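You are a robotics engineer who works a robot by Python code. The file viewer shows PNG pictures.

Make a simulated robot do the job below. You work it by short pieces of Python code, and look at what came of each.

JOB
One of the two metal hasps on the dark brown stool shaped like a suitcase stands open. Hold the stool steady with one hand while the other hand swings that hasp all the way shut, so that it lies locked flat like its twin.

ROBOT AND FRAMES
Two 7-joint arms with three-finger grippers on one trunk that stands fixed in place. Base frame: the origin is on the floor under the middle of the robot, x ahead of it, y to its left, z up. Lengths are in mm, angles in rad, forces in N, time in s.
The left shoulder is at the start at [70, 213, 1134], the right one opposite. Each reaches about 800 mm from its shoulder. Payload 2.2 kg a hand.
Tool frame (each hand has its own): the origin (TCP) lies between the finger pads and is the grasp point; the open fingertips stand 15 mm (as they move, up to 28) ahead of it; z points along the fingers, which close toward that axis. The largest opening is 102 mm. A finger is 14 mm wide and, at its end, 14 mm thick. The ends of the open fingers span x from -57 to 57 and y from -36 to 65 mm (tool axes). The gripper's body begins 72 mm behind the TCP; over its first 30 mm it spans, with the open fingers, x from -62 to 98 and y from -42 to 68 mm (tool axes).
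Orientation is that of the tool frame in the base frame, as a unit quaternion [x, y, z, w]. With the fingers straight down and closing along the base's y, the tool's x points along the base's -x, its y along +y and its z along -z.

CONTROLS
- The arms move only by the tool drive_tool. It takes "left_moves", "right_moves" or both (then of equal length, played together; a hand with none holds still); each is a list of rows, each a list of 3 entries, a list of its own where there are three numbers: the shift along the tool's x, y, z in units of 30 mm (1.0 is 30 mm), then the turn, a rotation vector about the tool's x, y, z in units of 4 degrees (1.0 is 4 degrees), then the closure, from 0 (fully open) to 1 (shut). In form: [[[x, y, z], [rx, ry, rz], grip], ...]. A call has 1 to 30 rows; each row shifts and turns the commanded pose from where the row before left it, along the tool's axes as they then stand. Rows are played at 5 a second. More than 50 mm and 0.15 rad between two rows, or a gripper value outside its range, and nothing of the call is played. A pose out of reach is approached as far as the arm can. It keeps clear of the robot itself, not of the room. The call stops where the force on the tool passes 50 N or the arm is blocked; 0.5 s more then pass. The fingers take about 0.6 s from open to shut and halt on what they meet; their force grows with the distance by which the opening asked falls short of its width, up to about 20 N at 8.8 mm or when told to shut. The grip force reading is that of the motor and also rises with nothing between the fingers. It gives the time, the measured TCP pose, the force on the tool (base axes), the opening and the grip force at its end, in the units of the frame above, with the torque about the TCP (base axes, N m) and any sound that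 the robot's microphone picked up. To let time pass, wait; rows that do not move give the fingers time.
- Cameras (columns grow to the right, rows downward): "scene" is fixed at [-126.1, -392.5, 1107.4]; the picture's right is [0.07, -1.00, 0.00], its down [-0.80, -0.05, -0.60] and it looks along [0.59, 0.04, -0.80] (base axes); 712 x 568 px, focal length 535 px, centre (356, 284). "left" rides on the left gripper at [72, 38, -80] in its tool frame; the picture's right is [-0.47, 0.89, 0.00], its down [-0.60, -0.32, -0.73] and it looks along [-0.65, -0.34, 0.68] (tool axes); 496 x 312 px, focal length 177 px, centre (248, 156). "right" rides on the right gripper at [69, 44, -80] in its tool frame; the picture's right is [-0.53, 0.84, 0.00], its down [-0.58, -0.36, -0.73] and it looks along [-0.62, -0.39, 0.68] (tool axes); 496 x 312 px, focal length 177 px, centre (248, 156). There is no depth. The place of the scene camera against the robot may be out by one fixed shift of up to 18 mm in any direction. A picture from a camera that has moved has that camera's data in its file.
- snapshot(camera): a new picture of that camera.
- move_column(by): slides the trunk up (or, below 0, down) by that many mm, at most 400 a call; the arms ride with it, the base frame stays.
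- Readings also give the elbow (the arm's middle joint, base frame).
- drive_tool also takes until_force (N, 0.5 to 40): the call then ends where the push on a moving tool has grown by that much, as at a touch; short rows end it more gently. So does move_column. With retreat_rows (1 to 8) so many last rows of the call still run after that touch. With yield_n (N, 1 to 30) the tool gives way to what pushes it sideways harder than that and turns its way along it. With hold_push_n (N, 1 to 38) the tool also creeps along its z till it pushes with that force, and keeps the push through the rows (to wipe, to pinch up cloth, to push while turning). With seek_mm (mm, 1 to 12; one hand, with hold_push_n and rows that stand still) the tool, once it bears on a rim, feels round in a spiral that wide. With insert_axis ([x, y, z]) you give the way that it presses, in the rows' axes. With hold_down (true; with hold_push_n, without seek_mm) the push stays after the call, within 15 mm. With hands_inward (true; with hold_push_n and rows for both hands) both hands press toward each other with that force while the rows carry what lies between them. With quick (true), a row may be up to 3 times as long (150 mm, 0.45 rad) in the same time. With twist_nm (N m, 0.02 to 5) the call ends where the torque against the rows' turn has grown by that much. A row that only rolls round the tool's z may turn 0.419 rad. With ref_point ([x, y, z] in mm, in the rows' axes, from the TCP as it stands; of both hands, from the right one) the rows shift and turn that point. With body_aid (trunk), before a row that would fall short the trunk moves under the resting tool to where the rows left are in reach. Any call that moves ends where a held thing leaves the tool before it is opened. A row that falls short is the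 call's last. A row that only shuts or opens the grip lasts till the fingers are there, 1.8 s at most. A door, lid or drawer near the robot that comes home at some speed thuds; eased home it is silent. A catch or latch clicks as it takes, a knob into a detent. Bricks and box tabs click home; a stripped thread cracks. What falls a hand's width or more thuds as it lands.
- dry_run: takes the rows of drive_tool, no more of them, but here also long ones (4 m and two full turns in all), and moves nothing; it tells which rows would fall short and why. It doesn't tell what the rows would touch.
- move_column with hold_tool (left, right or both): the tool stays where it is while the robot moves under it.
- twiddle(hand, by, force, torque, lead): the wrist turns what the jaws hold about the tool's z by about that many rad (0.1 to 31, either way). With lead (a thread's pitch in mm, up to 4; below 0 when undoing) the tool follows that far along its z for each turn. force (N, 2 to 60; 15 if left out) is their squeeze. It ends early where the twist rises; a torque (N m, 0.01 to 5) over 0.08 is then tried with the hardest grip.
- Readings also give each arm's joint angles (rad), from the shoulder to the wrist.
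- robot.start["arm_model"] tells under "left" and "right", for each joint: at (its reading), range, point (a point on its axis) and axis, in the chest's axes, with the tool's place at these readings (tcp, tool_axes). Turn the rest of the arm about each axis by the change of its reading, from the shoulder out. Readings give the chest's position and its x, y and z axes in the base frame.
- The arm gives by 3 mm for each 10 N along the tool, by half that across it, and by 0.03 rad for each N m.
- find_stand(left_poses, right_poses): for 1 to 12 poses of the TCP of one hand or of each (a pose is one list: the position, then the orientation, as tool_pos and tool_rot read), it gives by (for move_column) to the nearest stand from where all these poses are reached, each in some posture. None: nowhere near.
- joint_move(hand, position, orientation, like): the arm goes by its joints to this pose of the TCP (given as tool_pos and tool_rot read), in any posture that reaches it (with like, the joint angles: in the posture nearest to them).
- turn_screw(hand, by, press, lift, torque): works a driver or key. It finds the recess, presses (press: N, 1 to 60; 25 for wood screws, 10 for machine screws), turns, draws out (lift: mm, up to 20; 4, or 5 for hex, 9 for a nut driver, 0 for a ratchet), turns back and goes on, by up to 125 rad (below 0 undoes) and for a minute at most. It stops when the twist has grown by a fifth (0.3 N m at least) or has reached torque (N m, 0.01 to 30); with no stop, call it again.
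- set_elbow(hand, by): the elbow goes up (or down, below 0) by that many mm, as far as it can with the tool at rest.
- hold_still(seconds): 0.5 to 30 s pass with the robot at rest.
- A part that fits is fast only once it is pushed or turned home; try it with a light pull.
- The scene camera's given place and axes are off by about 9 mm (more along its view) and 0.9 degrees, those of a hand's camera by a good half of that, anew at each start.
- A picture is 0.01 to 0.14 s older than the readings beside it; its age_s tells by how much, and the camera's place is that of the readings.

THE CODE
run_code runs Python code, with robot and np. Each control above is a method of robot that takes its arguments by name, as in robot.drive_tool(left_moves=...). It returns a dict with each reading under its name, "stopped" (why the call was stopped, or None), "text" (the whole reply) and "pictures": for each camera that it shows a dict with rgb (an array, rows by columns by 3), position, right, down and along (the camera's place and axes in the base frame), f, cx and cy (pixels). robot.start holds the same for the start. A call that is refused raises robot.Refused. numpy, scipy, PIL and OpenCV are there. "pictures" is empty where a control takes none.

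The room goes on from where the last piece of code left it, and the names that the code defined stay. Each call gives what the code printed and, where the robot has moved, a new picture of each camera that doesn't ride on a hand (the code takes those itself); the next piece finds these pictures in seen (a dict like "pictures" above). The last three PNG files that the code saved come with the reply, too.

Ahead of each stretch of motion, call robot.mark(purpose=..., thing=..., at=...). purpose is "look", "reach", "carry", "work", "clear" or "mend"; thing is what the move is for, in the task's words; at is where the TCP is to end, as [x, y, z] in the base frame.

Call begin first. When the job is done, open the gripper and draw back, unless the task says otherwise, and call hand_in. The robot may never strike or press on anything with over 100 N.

Request:
begin()

```text
The code runs in /workdir/runs/start0.
t: 0.0
left_tool_pos: [349.2, -11.0, 703.1]
left_tool_rot: [0.001, 1.0, 0.0, 0.0]
left_ft_force: [-1.1, 0.2, -0.3]
left_torque: [-0.01, 0.01, -0.02]
left_finger_gap: 100.0
left_gripper_force: 0.0
left_joint angles: [0.152, -0.133, -0.66, 1.735, -0.01, -1.936, 0.668]
left_elbow: [138.7, 156.4, 844.6]
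right_tool_pos: [261.7, -318.2, 690.2]
right_tool_rot: [-0.001, 1.0, 0.0, 0.0]
right_ft_force: [0.3, -0.7, -0.1]
right_torque: [-0.01, 0.03, 0.02]
right_finger_gap: 99.4
right_gripper_force: 0.0
right_joint angles: [-0.243, 1.185, -0.476, 2.185, 0.806, -1.264, 0.785]
right_elbow: [61.0, -488.3, 1009.8]
trunk travel left (down, up): [-672.0, 268.0]
chest position: [0.2, -0.3, 1133.9]
chest axes: [[1.0, -0.0002, 0.0], [0.0002, 1.0, 0.0], [0.0, 0.0, 1.0]]
at 0 s; pictures: scene
```

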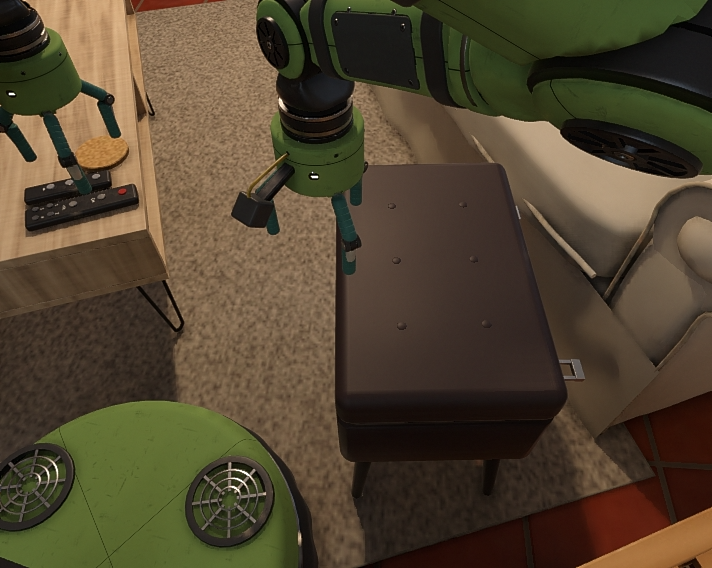

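```python
from PIL import Image
import json
print(robot.start.keys())
print(robot.start['text'])
print(robot.start['arm_model'])
P={}
for c in ['scene','left','right']:
    r=robot.snapshot(camera=c)
    p=r['pictures'][c]; P[c]=p
    print(c,{k:v for k,v in p.items() if k!='rgb'})
    im=Image.fromarray(p['rgb']); im=im.resize((im.width*2,im.height*2),Image.LANCZOS); im.save(f'{c}0.png')
```

```text
dict_keys(['stopped', 'text', 't', 'left_tool_pos', 'left_tool_rot', 'left_ft_force', 'left_torque', 'left_finger_gap', 'left_gripper_force', 'left_joint angles', 'left_elbow', 'right_tool_pos', 'right_tool_rot', 'right_ft_force', 'right_torque', 'right_finger_gap', 'right_gripper_force', 'right_joint angles', 'right_elbow', 'trunk travel left (down, up)', 'chest position', 'chest axes', 'pictures', 'arm_model'])
t: 0.0
left_tool_pos: [349.2, -11.0, 703.1]
left_tool_rot: [0.001, 1.0, 0.0, 0.0]
left_ft_force: [-1.1, 0.2, -0.3]
left_torque: [-0.01, 0.01, -0.02]
left_finger_gap: 100.0
left_gripper_force: 0.0
left_joint angles: [0.152, -0.133, -0.66, 1.735, -0.01, -1.936, 0.668]
left_elbow: [138.7, 156.4, 844.6]
right_tool_pos: [261.7, -318.2, 690.2]
right_tool_rot: [-0.001, 1.0, 0.0, 0.0]
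right_ft_force: [0.3, -0.7, -0.1]
right_torque: [-0.01, 0.03, 0.02]
right_finger_gap: 99.4
right_gripper_force: 0.0
right_joint angles: [-0.243, 1.185, -0.476, 2.185, 0.806, -1.264, 0.785]
right_elbow: [61.0, -488.3, 1009.8]
trunk travel left (down, up): [-672.0, 268.0]
chest position: [0.2, -0.3, 1133.9]
chest axes: [[1.0, -0.0002, 0.0], [0.0002, 1.0, 0.0], [0.0, 0.0, 1.0]]
{'left': {'at': [0.15254, -0.1323, -0.66043, 1.73416, -0.01012, -1.93557, 0.66776], 'range': [[-1.15192, 2.96706], [-0.40143, 2.56563], [-2.56563, 2.56563], [0.03491, 2.51327], [-2.86234, 2.86234], [-2.00713, 2.00713], [-3.00197, 3.00197]], 'point': [[70.0, 146.2, 0.0], [70.0, 213.3, 0.0], [83.6, 201.3, -88.6], [137.5, 156.0, -289.7], [210.7, 97.9, -284.8], [349.6, -11.6, -217.3], [349.6, -11.6, -272.3]], 'axis': [[0.0, -1.0, 0.0], [0.9884, 0.0, 0.152], [-0.1507, 0.1318, 0.9798], [-0.6221, -0.7829, 0.0097], [-0.7336, 0.5785, -0.3566], [-0.6193, -0.7851, 0.0002], [0.0002, 0.0001, 1.0]], 'slides': [False, False, False, False, False, False, False], 'tcp': [349.6, -11.6, -430.8], 'tool_axes': [[-1.0, 0.0001, 0.0002], [0.0001, 1.0, -0.0001], [-0.0002, -0.0001, -1.0]]}, 'right': {'at': [-0.24347, 1.18595, -0.4763, 2.18463, 0.80721, -1.26379, 0.78522], 'range': [[-1.15192, 2.96706], [-0.40143, 2.56563], [-2.56563, 2.56563], [0.03491, 2.51327], [-2.86234, 2.86234], [-2.00713, 2.00713], [-3.00197, 3.00197]], 'point': [[70.0, -146.2, 0.0], [70.0, -213.3, 0.0], [61.8, -297.2, -33.0], [64.6, -487.9, -127.9], [135.0, -446.7, -173.8], [262.5, -319.0, -231.0], [262.5, -319.0, -286.0]], 'axis': [[0.0, -1.0, 0.0], [-0.9705, 0.0, 0.241], [-0.0905, -0.9268, -0.3644], [0.6436, -0.3336, 0.6888], [0.6734, 0.6746, -0.3024], [0.7078, -0.7064, 0.0005], [0.0001, -0.0006, -1.0]], 'slides': [False, False, False, False, False, False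, False], 'tcp': [262.5, -319.1, -444.5], 'tool_axes': [[-1.0, -0.0012, -0.0001], [-0.0012, 1.0, -0.0006], [0.0001, -0.0006, -1.0]]}}
scene {'position': array([-126.1, -392.5, 1107.4]), 'right': array([ 0.0676, -0.9977,  0.    ]), 'down': array([-0.8017, -0.0543, -0.5952]), 'along': array([ 0.5939,  0.0402, -0.8035]), 'f': 535.0, 'cx': 356.0, 'cy': 284.0, 'age_s': 0.021}
left {'position': array([277.6,  26.6, 784.1]), 'right': array([ 4.649e-01,  8.853e-01, -7.000e-04]), 'down': array([ 0.6036, -0.3164,  0.7318]), 'along': array([ 0.6476, -0.3407, -0.6816]), 'f': 176.9, 'cx': 248.0, 'cy': 156.0, 'age_s': 0.04}
right {'position': array([ 194.4, -276.3,  769.6]), 'right': array([ 0.533 ,  0.8461, -0.0013]), 'down': array([ 0.577 , -0.3623,  0.732 ]), 'along': array([ 0.6188, -0.3909, -0.6814]), 'f': 176.9, 'cx': 248.0, 'cy': 156.0, 'age_s': 0.025}
at 0 s; pictures: scene0.png, left0.png, right0.png
```

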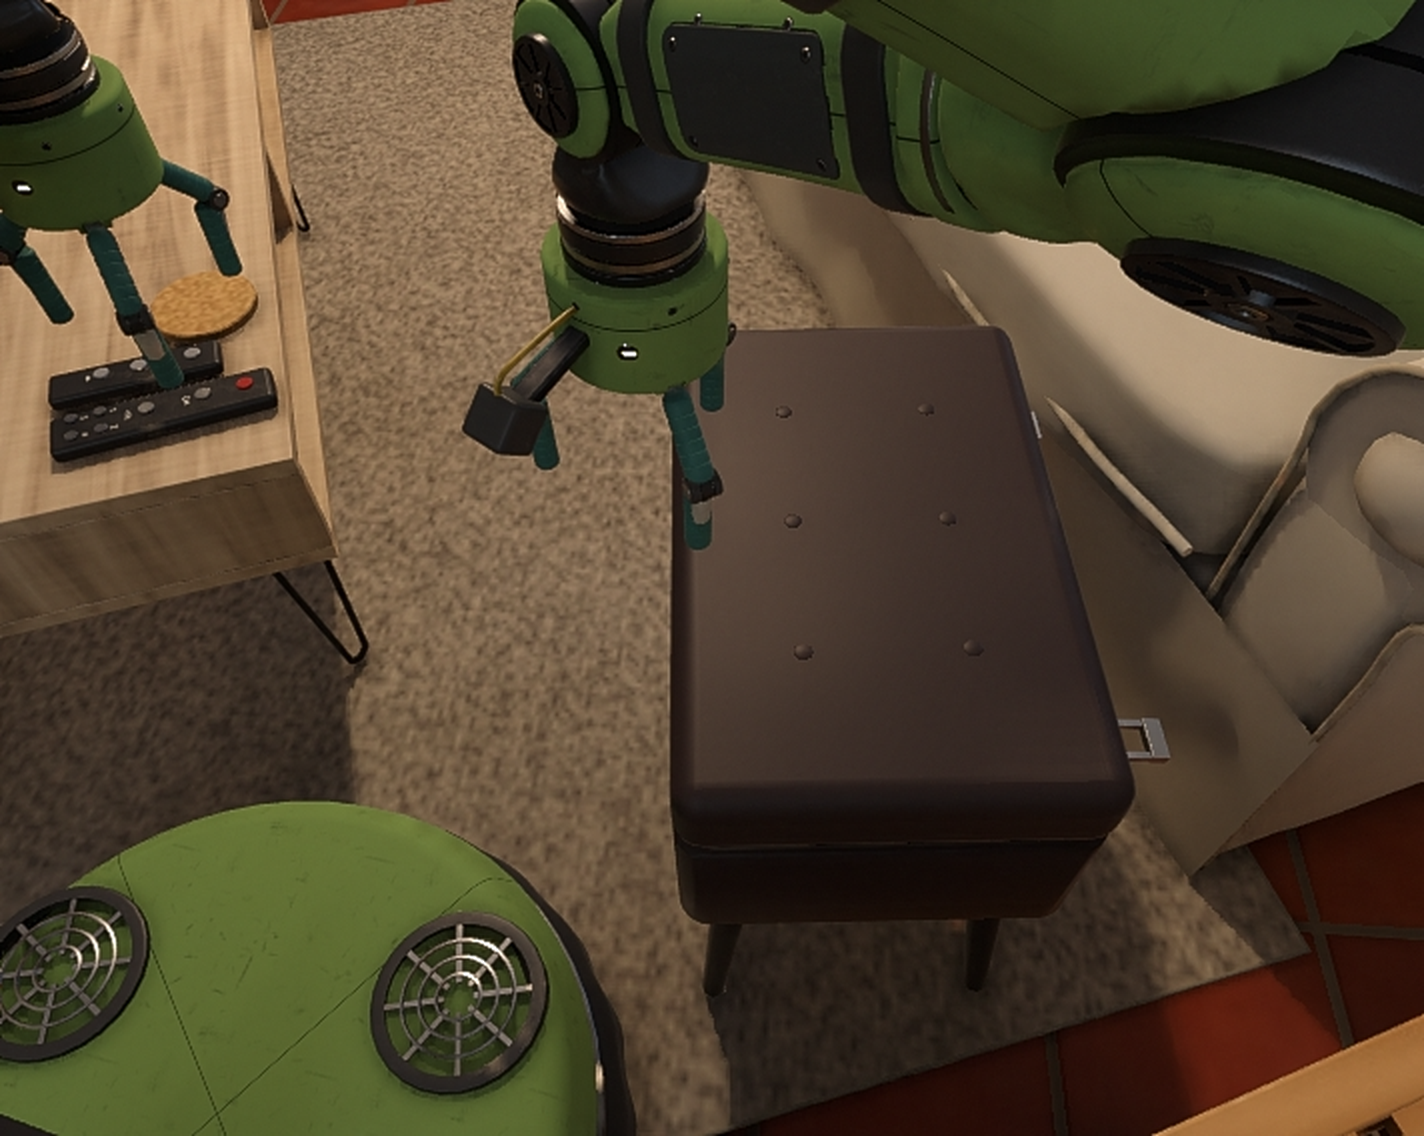

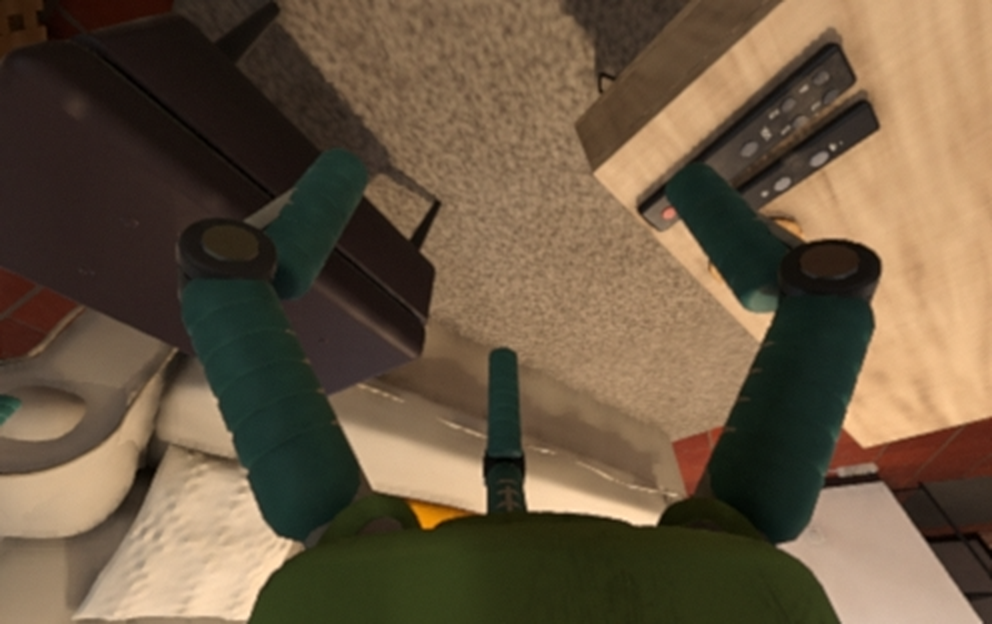

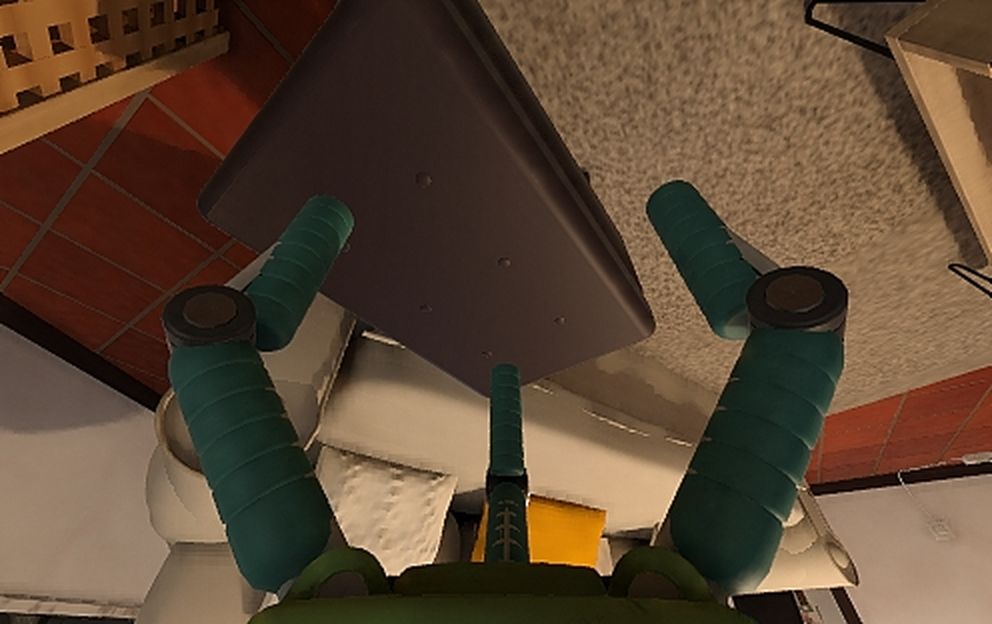

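```python
np.set_printoptions(precision=1,suppress=True)
def ray(p,u,v):
    d=p['along']+p['right']*(u-p['cx'])/p['f']+p['down']*(v-p['cy'])/p['f']
    return np.array(p['position'],float),d/np.linalg.norm(d)
def tri(*obs):
    A=np.zeros((3,3));b=np.zeros(3);R=[]
    for p,u,v in obs:
        o,d=ray(p,u,v);M=np.eye(3)-np.outer(d,d);A+=M;b+=M@o;R.append((o,M))
    x=np.linalg.solve(A,b)
    return x,[round(float(np.linalg.norm(M@(x-o))),1) for o,M in R]
def onz(p,u,v,z):
    o,d=ray(p,u,v);return o+d*(z-o[2])/d[2]
def proj(p,X):
    d=np.array(X,float)-p['position'];z=d@p['along']
    return np.array([p['cx']+p['f']*(d@p['right'])/z,p['cy']+p['f']*(d@p['down'])/z])
def crop(p,box,s,name,gain=1):
    a=p['rgb'].astype(float)/255
    a=(np.clip(a,0,1)**(1/gain)*255).astype(np.uint8)
    im=Image.fromarray(a).crop(box);im=im.resize((im.width*s,im.height*s),Image.BICUBIC);im.save(name)
S=P['scene'];Rr=P['right'];L=P['left']
sb=[(803,651),(793,521),(783,411),(973,647),(947,518),(925,408)]
rb=[(423,180),(504,261),(559,320),(347,247),(426,308),(486,353)]
for s,r in zip(sb,rb):
    print(tri((S,s[0]/2,s[1]/2),(Rr,r[0]/2,r[1]/2)))
print('legs',onz(S,357,497,0),onz(S,488,494,0))
crop(S,(530,330,610,410),12,'a.png',1.4)
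crop(S,(490,180,550,240),12,'b.png',1.4)
crop(S,(320,330,620,520),4,'c.png',1.8)
```

```text
(array([ 300. , -430.4,  431. ]), [1.8, 1.8])
(array([ 444.4, -422.3,  409.3]), [0.7, 0.7])
(array([ 575.8, -409. ,  413.1]), [5.6, 5.6])
(array([ 313.4, -557.7,  432.2]), [0.3, 0.3])
(array([ 440.4, -547. ,  431. ]), [2.4, 2.4])
(array([ 570.4, -535.2,  429.2]), [4.4, 4.4])
legs [ 166.4 -374.7    0. ] [ 189.8 -635.2    0. ]
at 0 s; pictures: a.png, b.png, c.png
```

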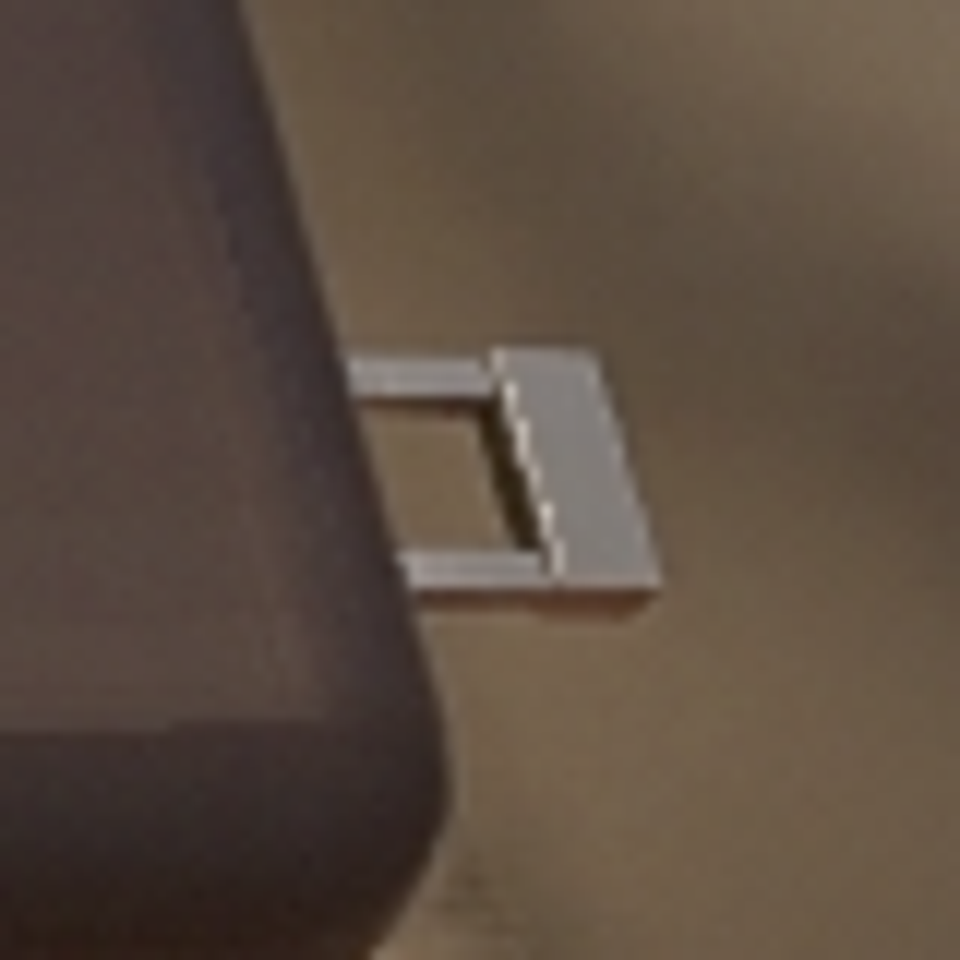

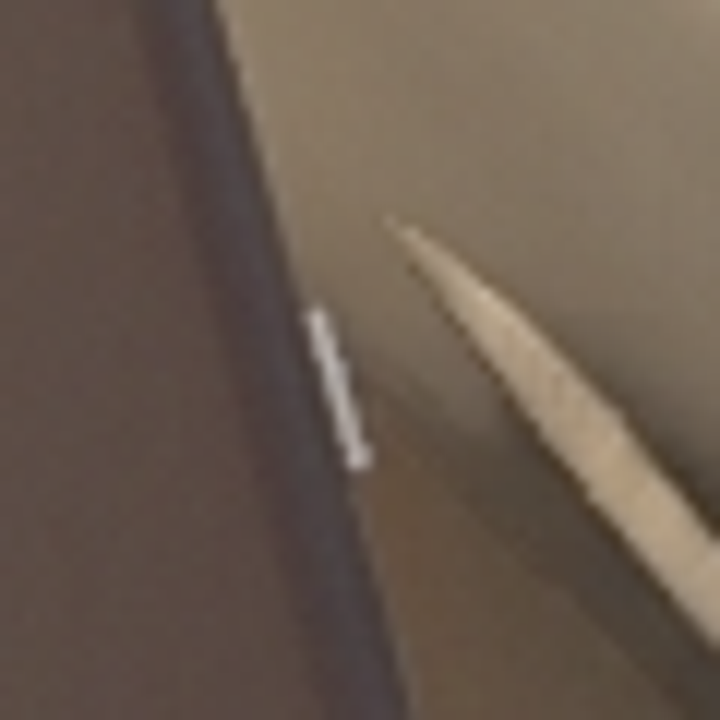

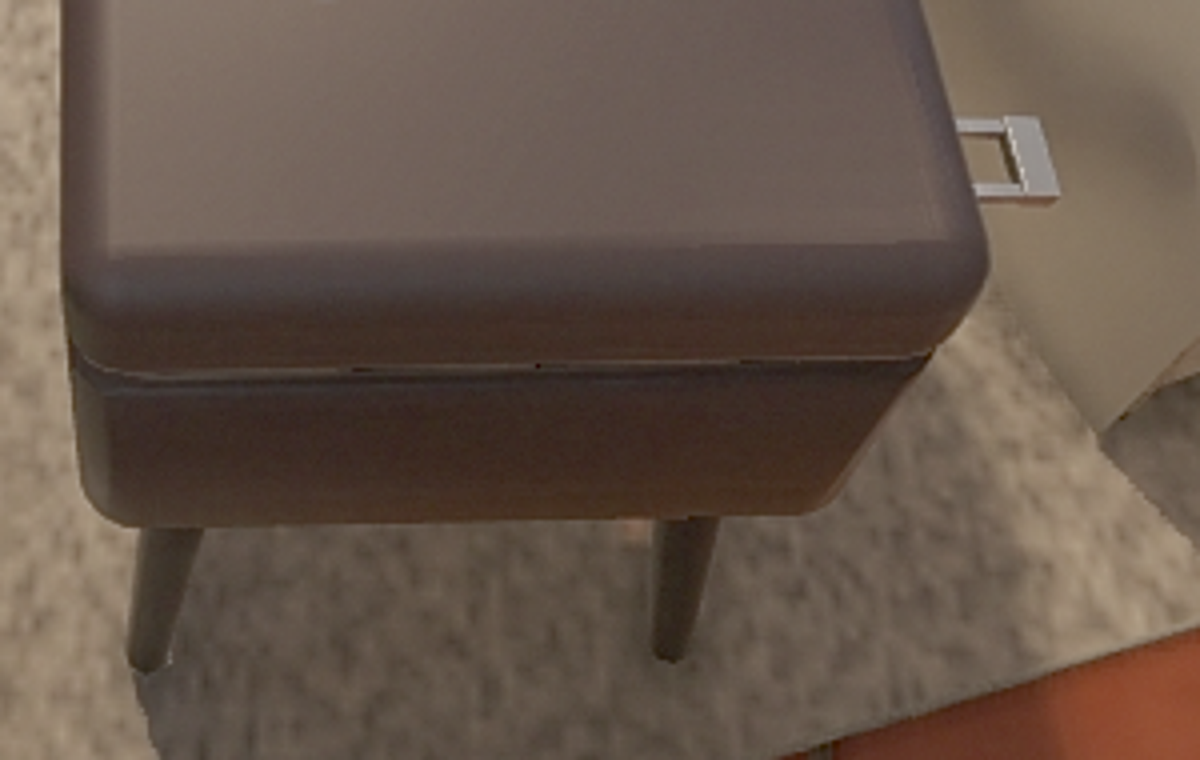

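```python
for n,uv in dict(nl=(347,393),nr=(557,390),fr=(497,165),r1=(565,385),r2=(504,170),l1=(335.5,380),l2=(336.5,230)).items():
    print(n,onz(S,*uv,428),onz(S,*uv,415))
for z in (420,400,380,360,340):
    print(z,'hasp tip',onz(S,530+595/12,330+350/12,z),onz(S,530+662/12,330+585/12,z),'root',onz(S,530+345/12,330+358/12,z),'twin',onz(S,490+318/12,180+308/12,z),onz(S,490+368/12,180+468/12,z))
for z in (380,370,360,350,340): print('seam',z,onz(S,350,424,z),onz(S,545,419.5,z))
print('sofa floor',[onz(S,*uv,0) for uv in [(597,438),(567,402),(415,162),(372,90)]])
print('basket',[onz(S,*uv,z) for z in (0,300,500) for uv in [(585,567),(712,510)]])
print('table',[onz(S,*uv,0) for uv in [(180,330),(152,115)]], tri((S,296/2,462/2),(L,594/2,172/2)))
crop(Rr,(0,0,250,200),5,'a.png',1.8)
crop(L,(0,0,250,220),5,'b.png',1.8)
```

```text
nl [ 189.4 -358.8  428. ] [ 195.4 -358.1  415. ]
nr [ 213.4 -647.2  428. ] [ 219.9 -652.   415. ]
fr [ 673.7 -605.8  428. ] [ 689.  -609.9  415. ]
r1 [ 221.8 -659.4  428. ] [ 228.4 -664.5  415. ]
r2 [ 660.5 -617.6  428. ] [ 675.5 -621.9  415. ]
l1 [ 207.9 -341.2  428. ] [ 214.2 -340.3  415. ]
l2 [ 488.4 -317.5  428. ] [ 500.1 -316.1  415. ]
420 hasp tip [ 268.7 -690.3  420. ] [ 237.6 -692.6  420. ] root [ 265.6 -660.1  420. ] twin [ 575.9 -633.5  420. ] [ 543.4 -637.2  420. ]
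400 hasp tip [ 280.2 -699.   400. ] [ 248.2 -701.3  400. ] root [ 277.  -667.9  400. ] twin [ 596.3 -640.5  400. ] [ 562.8 -644.3  400. ]
380 hasp tip [ 291.7 -707.7  380. ] [ 258.7 -710.   380. ] root [ 288.4 -675.6  380. ] twin [ 616.7 -647.5  380. ] [ 582.3 -651.4  380. ]
360 hasp tip [ 303.2 -716.3  360. ] [ 269.3 -718.8  360. ] root [ 299.7 -683.4  360. ] twin [ 637.2 -654.5  360. ] [ 601.8 -658.6  360. ]
340 hasp tip [ 314.7 -725.   340. ] [ 279.9 -727.5  340. ] root [ 311.1 -691.2  340. ] twin [ 657.6 -661.6  340. ] [ 621.3 -665.7  340. ]
seam 380 [ 164.6 -364.3  380. ] [ 190. -641.  380.]
seam 370 [ 168.6 -363.9  370. ] [ 194.4 -644.4  370. ]
seam 360 [ 172.6 -363.5  360. ] [ 198.7 -647.8  360. ]
seam 350 [ 176.6 -363.1  350. ] [ 203.1 -651.3  350. ]
seam 340 [ 180.6 -362.8  340. ] [ 207.4 -654.7  340. ]
sofa floor [array([ 321. , -875.1,    0. ]), array([ 399.6, -825.2,    0. ]), array([1174.3, -487.8,    0. ]), array([1544.7, -335.9,    0. ])]
basket [array([  70.7, -804. ,    0. ]), array([  189.1, -1071.3,     0. ]), array([  17.4, -692.5,  300. ]), array([ 103.7, -887.4,  300. ]), array([ -18.1, -618.2,  500. ]), array([  46.8, -764.8,  500. ])]
table [array([525.3,  78.8,   0. ]), array([1351.7,  395.2,    0. ])] (array([510.6,  37.7, 369.9]), [3.7, 3.7])
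at 0 s; pictures: a.png, b.png
```

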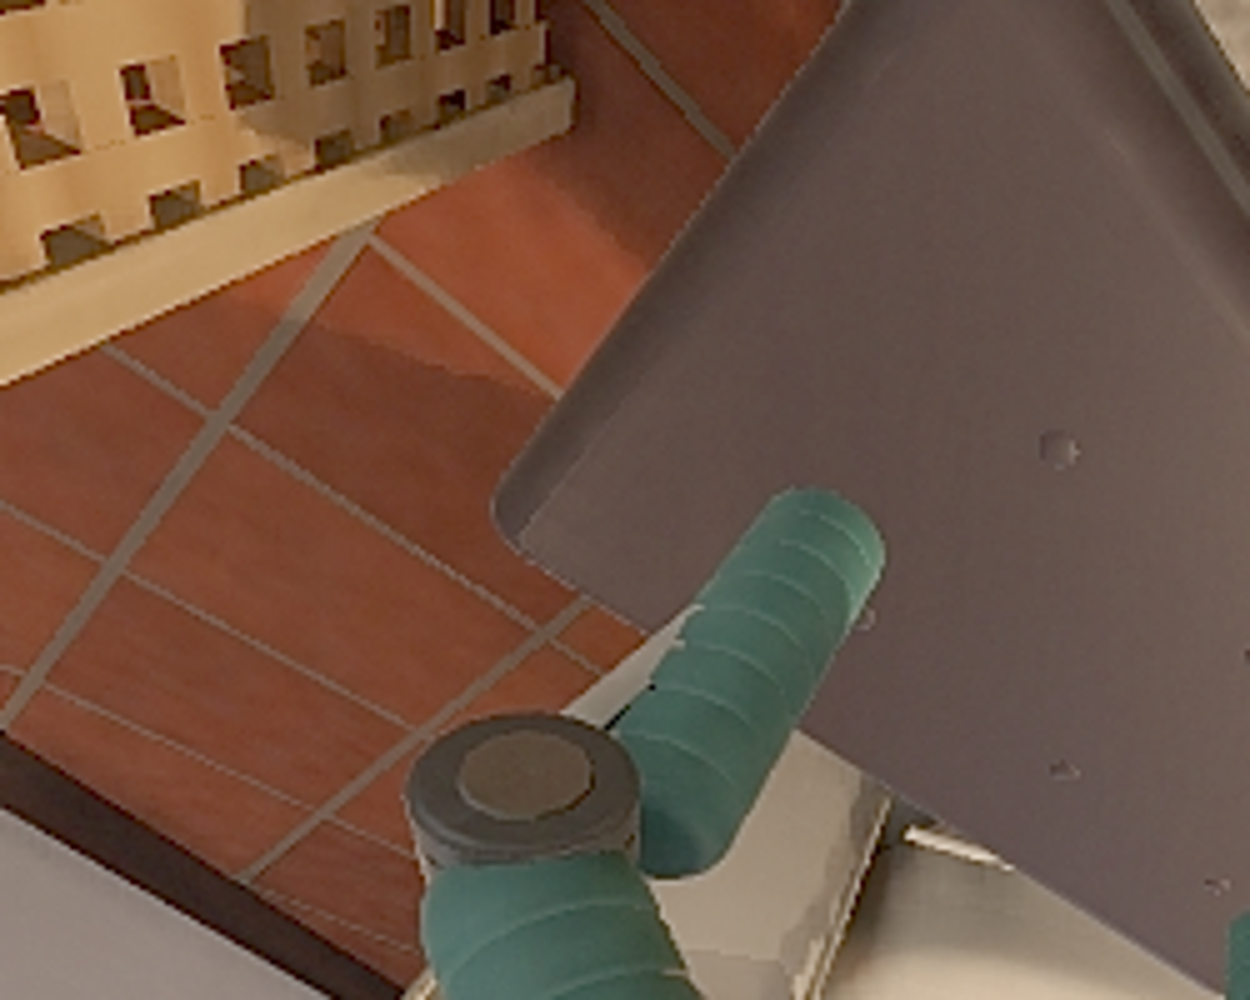

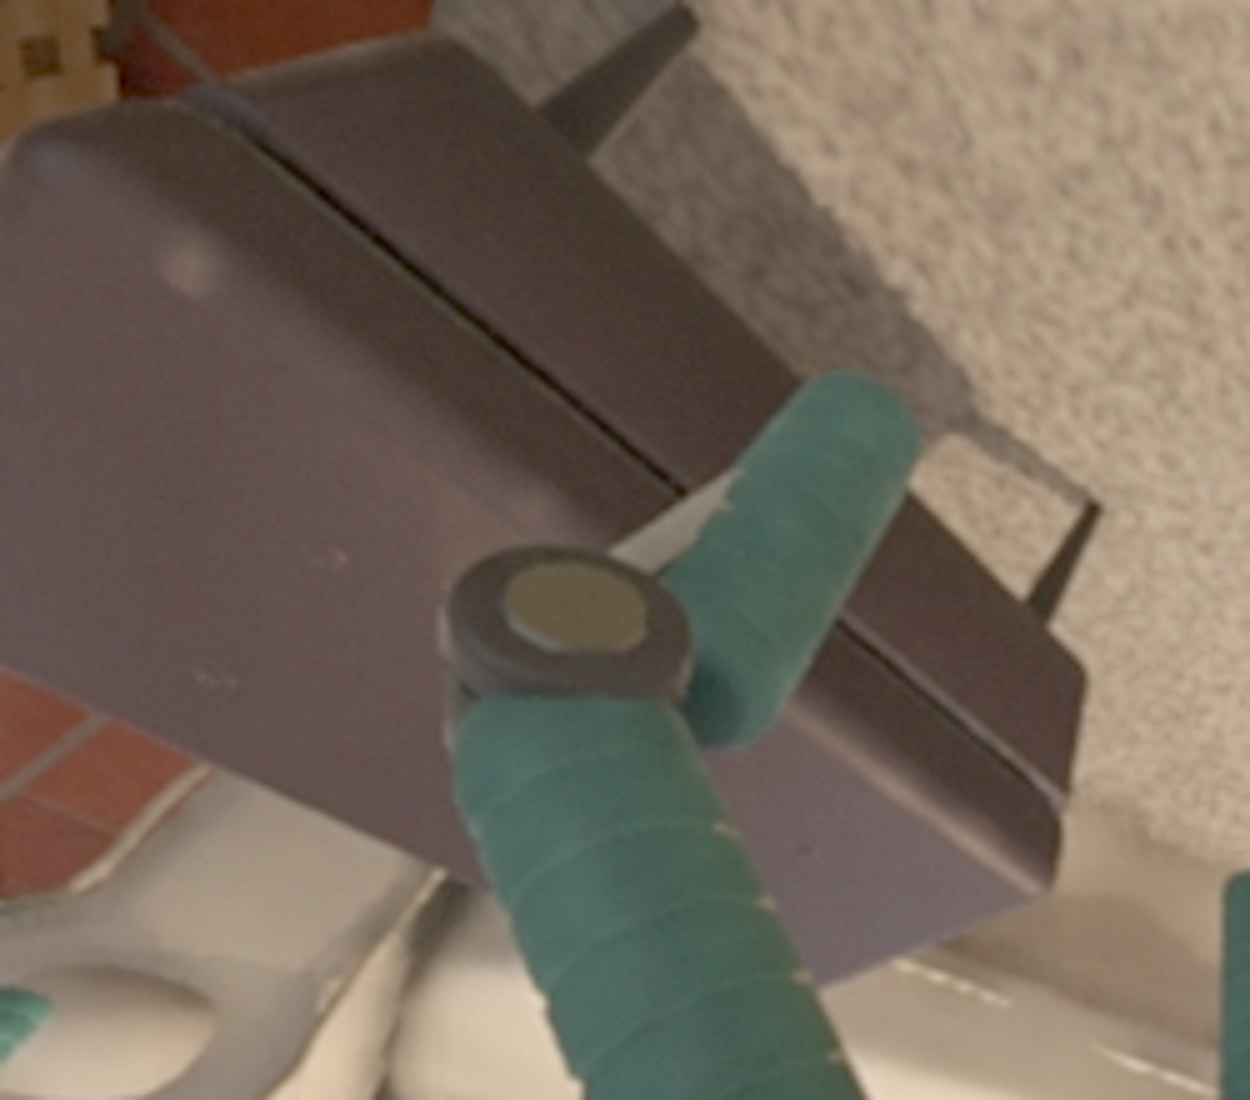

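```python
from scipy.spatial.transform import Rotation as Rot, Slerp
print('basket foot',onz(Rr,575/5,125/5,0),onz(Rr,572/5,80/5,0),onz(Rr,545/5,0,0))
# vertical edge of basket
for z in (100,200,300,400,500): print(z,onz(Rr,0,385/5,z))
print('sofa arm pts')
print(tri((S,1215/2,598/2),(Rr,356/2,320/2)))
for z in (300,400,500,600): print(z,onz(S,1390/2,365/2,z),onz(S,1310/2,430/2,z),onz(Rr,160/2,420/2,z),onz(Rr,146/2,490/2,z),onz(Rr,315/2,440/2,z))
yaw=np.radians(5.0)
ex=np.array([np.cos(yaw),np.sin(yaw),0]);ey=np.array([-np.sin(yaw),np.cos(yaw),0]);ez=np.array([0,0,1.])
R0=Rot.from_quat([0,1,0,0])
def rightR(tilt,lean,roll=60):
    return Rot.from_rotvec(-ey*np.radians(lean))*Rot.from_rotvec(ex*np.radians(tilt))*Rot.from_euler('z',yaw+np.radians(roll))*R0
def leftR(tilt,az=-70,roll=0):
    a=np.radians(az);h=np.array([np.cos(a),np.sin(a),0]);ax=np.cross([0,0,-1],h)
    return Rot.from_rotvec(ax*np.radians(tilt))*Rot.from_euler('z',np.radians(roll))*R0
for tilt,lean in [(0,0),(15,0),(15,15),(20,20),(25,20),(20,30),(30,30)]:
    R=rightR(tilt,lean)
    poses=[list(p)+list(R.as_quat()) for p in ([275,-705,430],[275,-720,385],[275,-690,355])]
    r=robot.find_stand(right_poses=poses)
    print(tilt,lean,R.apply([0,0,1])*100,R.apply([69,44,-80]),r['text'])
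for tilt in (20,30,40):
    R=leftR(tilt)
    print(tilt,robot.find_stand(left_poses=[[280,-390,455]+list(R.as_quat())])['text'])
```

```text
basket foot [  62.7 -753.9    0. ] [  47.5 -730.3    0. ] [  15.1 -703.6    0. ]
100 [  -62.5 -1217.9   100. ]
200 [  -24.1 -1077.3   200. ]
300 [  14.3 -936.6  300. ]
400 [  52.6 -796.   400. ]
500 [  91.  -655.4  500. ]
sofa arm pts
(array([ 516.9, -848. ,  246.2]), [7.8, 7.8])
300 [  796.2 -1072.6   300. ] [ 690.6 -959.5  300. ] [  491.3 -1618.1   300. ] [  769.4 -2399.9   300. ] [  820.9 -1354.4   300. ]
400 [ 681.9 -988.4  400. ] [ 589.4 -889.3  400. ] [  428.1 -1332.4   400. ] [  646.9 -1947.7   400. ] [  687.5 -1124.8   400. ]
500 [ 567.7 -904.1  500. ] [ 488.3 -819.1  500. ] [  364.8 -1046.7   500. ] [  524.5 -1495.5   500. ] [ 554.1 -895.2  500. ]
600 [ 453.5 -819.9  600. ] [ 387.1 -748.8  600. ] [ 301.6 -760.9  600. ] [  402.1 -1043.3   600. ] [ 420.7 -665.7  600. ]
0 0 [   0.    0. -100.] [-69.  -43.9  80. ] by: -500.0
15 0 [ -2.3  25.8 -96.6] [-67.3 -63.3  67.5] by: None
15 15 [ 22.6  28.  -93.3] [-82.3 -64.6  46.4] by: None
20 20 [ 29.   36.9 -88.3] [-83.7 -70.4  33.7] by: None
25 20 [ 27.2  44.8 -85.2] [-81.3 -75.4  28.3] by: None
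20 30 [ 43.8  38.2 -81.4] [-88.2 -70.8  17.6] by: None
30 30 [ 38.8  53.6 -75. ] [-81.4 -80.1   7.3] by: None
20 by: None
30 by: None
40 by: None
at 0 s; pictures: scene
```

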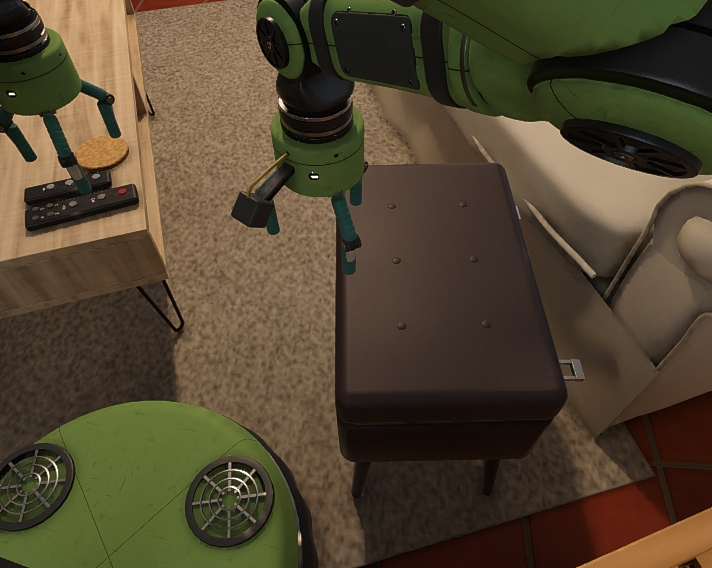

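```python
from scipy.optimize import least_squares
AM=robot.start['arm_model']
def fk(h,q,full=False):
    m=AM[h];R=np.eye(3);t=np.zeros(3);pts=[]
    for i in range(7):
        p=np.array(m['point'][i]);a=np.array(m['axis'][i]);a=a/np.linalg.norm(a)
        pts.append(R@p+t)
        Ri=Rot.from_rotvec(a*(q[i]-m['at'][i])).as_matrix()
        t=t+R@(p-Ri@p);R=R@Ri
    tcp=R@np.array(m['tcp'])+t;T=R@np.array(m['tool_axes']).T
    return (tcp,T,pts) if full else (tcp,T)
import time
t0=time.time()
for pos in ([240,-375,445],[300,-365,445],[280,-315,400],[350,-310,400]):
  for az in (-90,-75,-60):
    out=[]
    for tilt in (45,55,65,75,90):
        R=leftR(tilt,az)
        out.append((tilt,robot.find_stand(left_poses=[pos+list(R.as_quat())]).get('by')))
    print(pos,az,out)
print(time.time()-t0)
```

```text
[240, -375, 445] -90 [(45, None), (55, None), (65, -600.0), (75, -600.0), (90, None)]
[240, -375, 445] -75 [(45, None), (55, None), (65, None), (75, None), (90, None)]
[240, -375, 445] -60 [(45, None), (55, None), (65, None), (75, None), (90, None)]
[300, -365, 445] -90 [(45, None), (55, -600.0), (65, -600.0), (75, -600.0), (90, None)]
[300, -365, 445] -75 [(45, None), (55, -600.0), (65, -600.0), (75, -600.0), (90, None)]
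[300, -365, 445] -60 [(45, None), (55, None), (65, None), (75, None), (90, None)]
[280, -315, 400] -90 [(45, -600.0), (55, -600.0), (65, -600.0), (75, -400.0), (90, -400.0)]
[280, -315, 400] -75 [(45, -600.0), (55, -600.0), (65, -600.0), (75, -600.0), (90, -400.0)]
[280, -315, 400] -60 [(45, None), (55, None), (65, -600.0), (75, None), (90, None)]
[350, -310, 400] -90 [(45, -600.0), (55, -600.0), (65, -600.0), (75, -600.0), (90, -600.0)]
[350, -310, 400] -75 [(45, -600.0), (55, -400.0), (65, -600.0), (75, -600.0), (90, -400.0)]
[350, -310, 400] -60 [(45, -600.0), (55, -400.0), (65, -400.0), (75, -600.0), (90, None)]
8.589913129806519
at 0 s; pictures: scene
```

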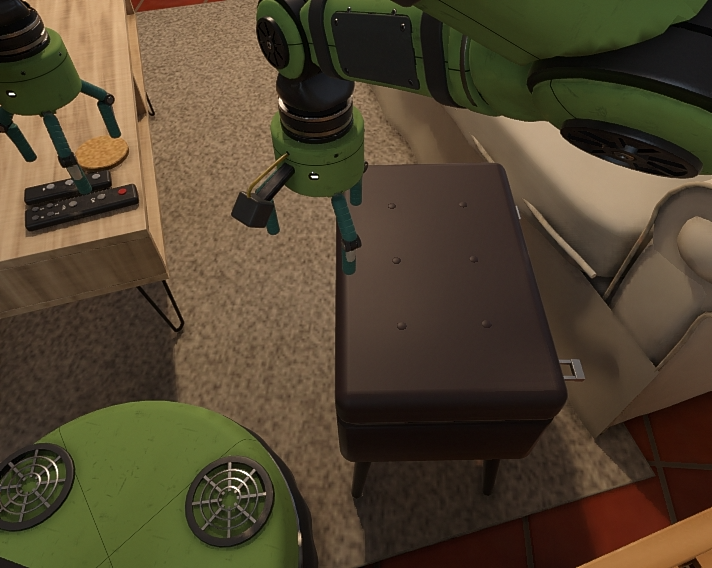

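```python
def ik(h,pos,R,by,q0=None,w=0.0,margin=0.03):
    m=AM[h];rg=np.array(m['range']);q0=np.array(m['at'] if q0 is None else q0,float)
    q0=np.clip(q0,rg[:,0]+margin+1e-3,rg[:,1]-margin-1e-3)
    tgt=np.array(pos,float)-np.array([0,0,1134+by]);Rm=R.as_matrix()
    def f(q):
        p,T=fk(h,q)
        return np.r_[p-tgt,200*Rot.from_matrix(T@Rm.T).as_rotvec(),0.3*(q-q0)]
    s=least_squares(f,q0,bounds=(rg[:,0]+margin,rg[:,1]-margin))
    p,T,pts=fk(h,s.x,True)
    return s.x,np.linalg.norm(s.fun[:6]),[x+np.array([0,0,1134+by]) for x in pts]
for q4 in (0.035,0.2,0.3,0.4,0.5,0.6,0.8,1.0):
    q=np.array(AM['right']['at']);q[3]=q4
    _,_,pts=fk('right',q,True);print(q4,np.linalg.norm(pts[5]-pts[1]))
for tilt,lean in [(0,0),(0,20),(0,40),(8,20),(8,35),(15,20),(15,35),(15,50),(20,45),(20,60)]:
    R=rightR(tilt,lean)
    for p in ([275,-705,430],[275,-720,385],[275,-690,355]):
        q,e,pts=ik('right',p,R,-580)
        print(tilt,lean,p,robot.find_stand(right_poses=[list(p)+list(R.as_quat())]).get('by'),np.round(q,2).tolist(),round(e,1),pts[3],pts[5],round(np.linalg.norm(pts[5]-pts[1])))
```

```text
0.035 580.9042773929253
0.2 582.832120309818
0.3 582.0737285416981
0.4 579.8627571531572
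0.5 576.204758893315
0.6 571.1089215492517
0.8 556.6585173693999
1.0 536.6567143048262
0 0 [275, -705, 430] -500.0 [0.49, 1.73, -0.4, 0.97, 1.63, -1.73, -1.8] 0.0 [  76.5 -512.9  598.4] [ 275.  -705.   643.5] 540
0 0 [275, -720, 385] -500.0 [0.39, 1.68, -0.43, 0.89, 1.67, -1.61, -1.86] 0.0 [  85.7 -514.3  584.7] [ 275.  -720.   598.5] 548
0 0 [275, -690, 355] -500.0 [-0.26, 1.31, 0.77, 1.14, 1.12, -1.89, -1.77] 0.0 [  74.7 -509.9  492.4] [ 275.  -690.   568.5] 519
0 20 [275, -705, 430] -500.0 [0.98, 1.91, -1.03, 1.13, 2.01, -1.39, -1.88] 0.0 [  13.6 -505.7  609.9] [ 202.2 -711.4  630.6] 521
0 20 [275, -720, 385] -500.0 [0.92, 1.87, -1.15, 1.05, 2.11, -1.27, -1.98] 0.0 [  26.3 -509.3  601.8] [ 202.2 -726.3  585.6] 531
0 20 [275, -690, 355] -600.0 [-0.42, 1.12, 1.14, 1.27, 1.19, -1.78, -1.84] 0.0 [  37.3 -496.2  450.5] [ 202.2 -696.4  555.6] 501
0 40 [275, -705, 430] -500.0 [1.44, 2.02, -1.4, 1.21, 2.17, -1.21, -2.02] 0.0 [ -33.9 -497.3  572.5] [ 138.3 -716.9  593.5] 510
0 40 [275, -720, 385] -600.0 [-0.35, 1.09, 1.32, 1.11, 1.3, -1.7, -2.04] 0.0 [  37.  -493.3  443.1] [ 138.3 -731.9  548.5] 523
0 40 [275, -690, 355] -600.0 [-0.46, 0.96, 1.3, 1.31, 1.36, -1.63, -1.95] 0.0 [  10.3 -475.7  414.8] [ 138.3 -701.9  518.5] 495
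8 20 [275, -705, 430] -500.0 [0.86, 1.8, -0.87, 0.88, 2.04, -1.58, -2.0] 0.0 [  47.2 -512.2  598.2] [ 205.5 -740.9  628.7] 550
8 20 [275, -720, 385] None [0.73, 1.74, -0.92, 0.76, 2.16, -1.48, -2.12] 0.0 [  64.1 -514.4  586.8] [ 205.5 -755.9  583.7] 560
8 20 [275, -690, 355] -600.0 [-0.3, 1.2, 1.04, 1.06, 1.24, -1.86, -1.94] 0.0 [  58.8 -503.6  467.9] [ 205.5 -725.9  553.7] 530
8 35 [275, -705, 430] -500.0 [1.22, 1.89, -1.25, 0.96, 2.26, -1.42, -2.12] 0.0 [   8.7 -508.3  585.9] [ 156.8 -745.1  603.2] 541
8 35 [275, -720, 385] None [-0.2, 1.24, 1.17, 0.83, 1.27, -1.82, -2.14] 0.0 [  66.2 -507.1  480.1] [ 156.8 -760.1  558.2] 554
8 35 [275, -690, 355] -600.0 [-0.36, 1.08, 1.22, 1.1, 1.35, -1.77, -2.02] 0.0 [  38.  -492.4  440.5] [ 156.8 -730.2  528.2] 525
15 20 [275, -705, 430] None [0.82, 1.49, -0.08, 0.54, 1.34, -1.97, -2.13] 0.0 [ 108.1 -513.8  557.6] [ 209.5 -766.2  623.8] 574
15 20 [275, -720, 385] None [-1.07, 1.74, 0.64, 0.2, 2.41, -1.73, -2.38] 1.7 [ 141.7 -507.4  567.3] [ 208.8 -778.8  579. ] 583
15 20 [275, -690, 355] None [-0.15, 1.3, 0.85, 0.81, 1.32, -1.89, -2.05] 0.0 [  79.9 -509.7  492.1] [ 209.5 -751.2  548.8] 556
15 35 [275, -705, 430] None [1.01, 1.76, -1.07, 0.68, 2.33, -1.61, -2.24] 0.0 [  50.2 -514.2  583. ] [ 162.  -770.3  598.9] 566
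15 35 [275, -720, 385] None [0.13, 1.43, 0.65, 0.42, 1.45, -1.82, -2.34] 0.0 [  95.8 -514.3  531.4] [ 162.  -785.3  553.9] 579
15 35 [275, -690, 355] -600.0 [-0.25, 1.18, 1.12, 0.87, 1.39, -1.85, -2.13] 0.0 [  59.4 -502.1  463.2] [ 162.  -755.3  523.9] 551
15 50 [275, -705, 430] None [1.41, 1.83, -1.48, 0.72, 2.55, -1.53, -2.39] 0.0 [  22.5 -512.4  564.2] [ 122.4 -773.8  562.5] 563
15 50 [275, -720, 385] None [-0.09, 1.33, 1.08, 0.43, 1.48, -1.82, -2.44] 0.0 [  79.3 -512.5  507. ] [ 122.4 -788.8  517.5] 579
15 50 [275, -690, 355] -600.0 [-0.28, 1.09, 1.25, 0.85, 1.51, -1.8, -2.26] 0.0 [  47.  -493.4  440.7] [ 122.4 -758.8  487.5] 552
20 45 [275, -705, 430] None [0.72, 1.64, -0.83, 0.34, 2.52, -1.77, -2.46] 0.0 [  85.7 -515.6  565.7] [ 140.  -790.1  571.9] 581
20 45 [275, -720, 385] None [0.35, 1.47, 0.18, 0.2, 1.85, -1.81, -2.53] 9.6 [ 104.8 -514.   540.9] [ 137.  -791.7  528.9] 583
20 45 [275, -690, 355] None [-0.18, 1.22, 1.09, 0.63, 1.5, -1.86, -2.32] 0.0 [  68.7 -505.4  473.7] [ 140.  -775.1  496.9] 569
20 60 [275, -705, 430] None [1.62, 1.67, -1.84, 0.35, 2.83, -1.75, -2.61] 0.0 [  68.9 -516.2  546.4] [ 108.2 -792.8  530.3] 581
20 60 [275, -720, 385] None [2.94, 1.73, -2.54, 0.21, 2.19, -1.78, -2.64] 11.8 [  87.  -513.8  519.5] [ 105.  -791.4  488.6] 583
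20 60 [275, -690, 355] None [-0.33, 1.66, -1.09, 0.54, 0.8, 1.66, 0.15] 0.0 [  83.  -516.   550.6] [ 108.3 -777.9  455.3] 574
at 0 s; pictures: scene
```

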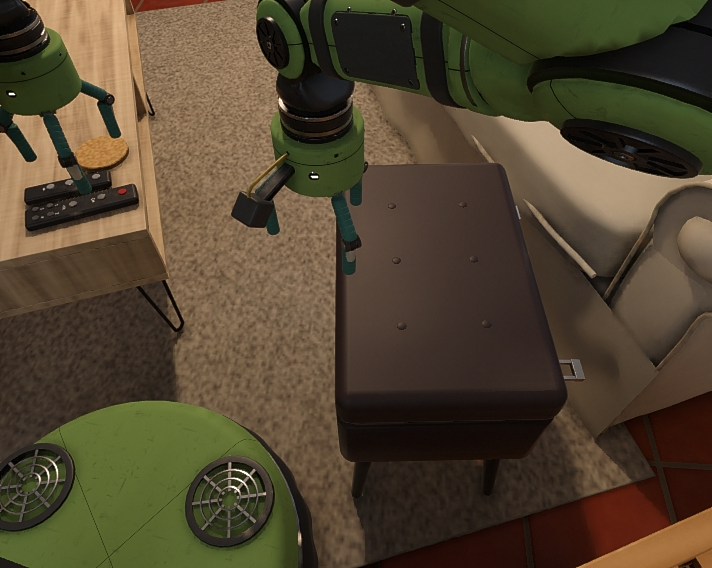

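```python
prs=[((45,125),(75,255)),((150,95),(175,210)),((245,70),(260,180)),((325,50),(335,152)),((395,33),(400,128)),((455,20),(452,108)),((510,8),(502,88))]
for a,b in prs:
    o,d=ray(Rr,b[0]/5,b[1]/5); t=np.linalg.norm(np.array([45,-728])-o[:2])/np.linalg.norm(d[:2]); B=o+t*d
    print(B,onz(Rr,a[0]/5,a[1]/5,B[2]))
for z in (0,200,400,500): print(z,proj(S,[63,-754,z]),proj(L,[63,-754,z]),proj(Rr,[63,-754,z]))
crop(L,(0,0,80,80),10,'a.png',1.8)
crop(Rr,(0,0,140,100),8,'b.png',1.3)
crop(S,(512,440,712,568),5,'c.png',1.3)
```

```text
[  45.3 -728.1  379.5] [  25.6 -680.5  379.5]
[  43.  -727.3  328. ] [  22.6 -684.7  328. ]
[  43.1 -727.4  279.4] [  22.7 -683.1  279.4]
[  42.7 -727.2  228.2] [  22.1 -684.   228.2]
[  42.4 -727.1  176.6] [  21.9 -684.2  176.6]
[  41.8 -726.9  128.8] [  23.1 -682.8  128.8]
[  40.9 -726.6   75.9] [  23.7 -682.8   75.9]
0 [558.3 569.6] [36.6 33.9] [115.1  25.1]
200 [597.6 548.1] [-18.3  51.6] [78.3 41.4]
400 [655.9 516.2] [-111.7   81.5] [13.4 70.2]
500 [697.1 493.6] [-188.2  106.1] [-41.9  94.8]
at 0 s; pictures: a.png, b.png, c.png
```

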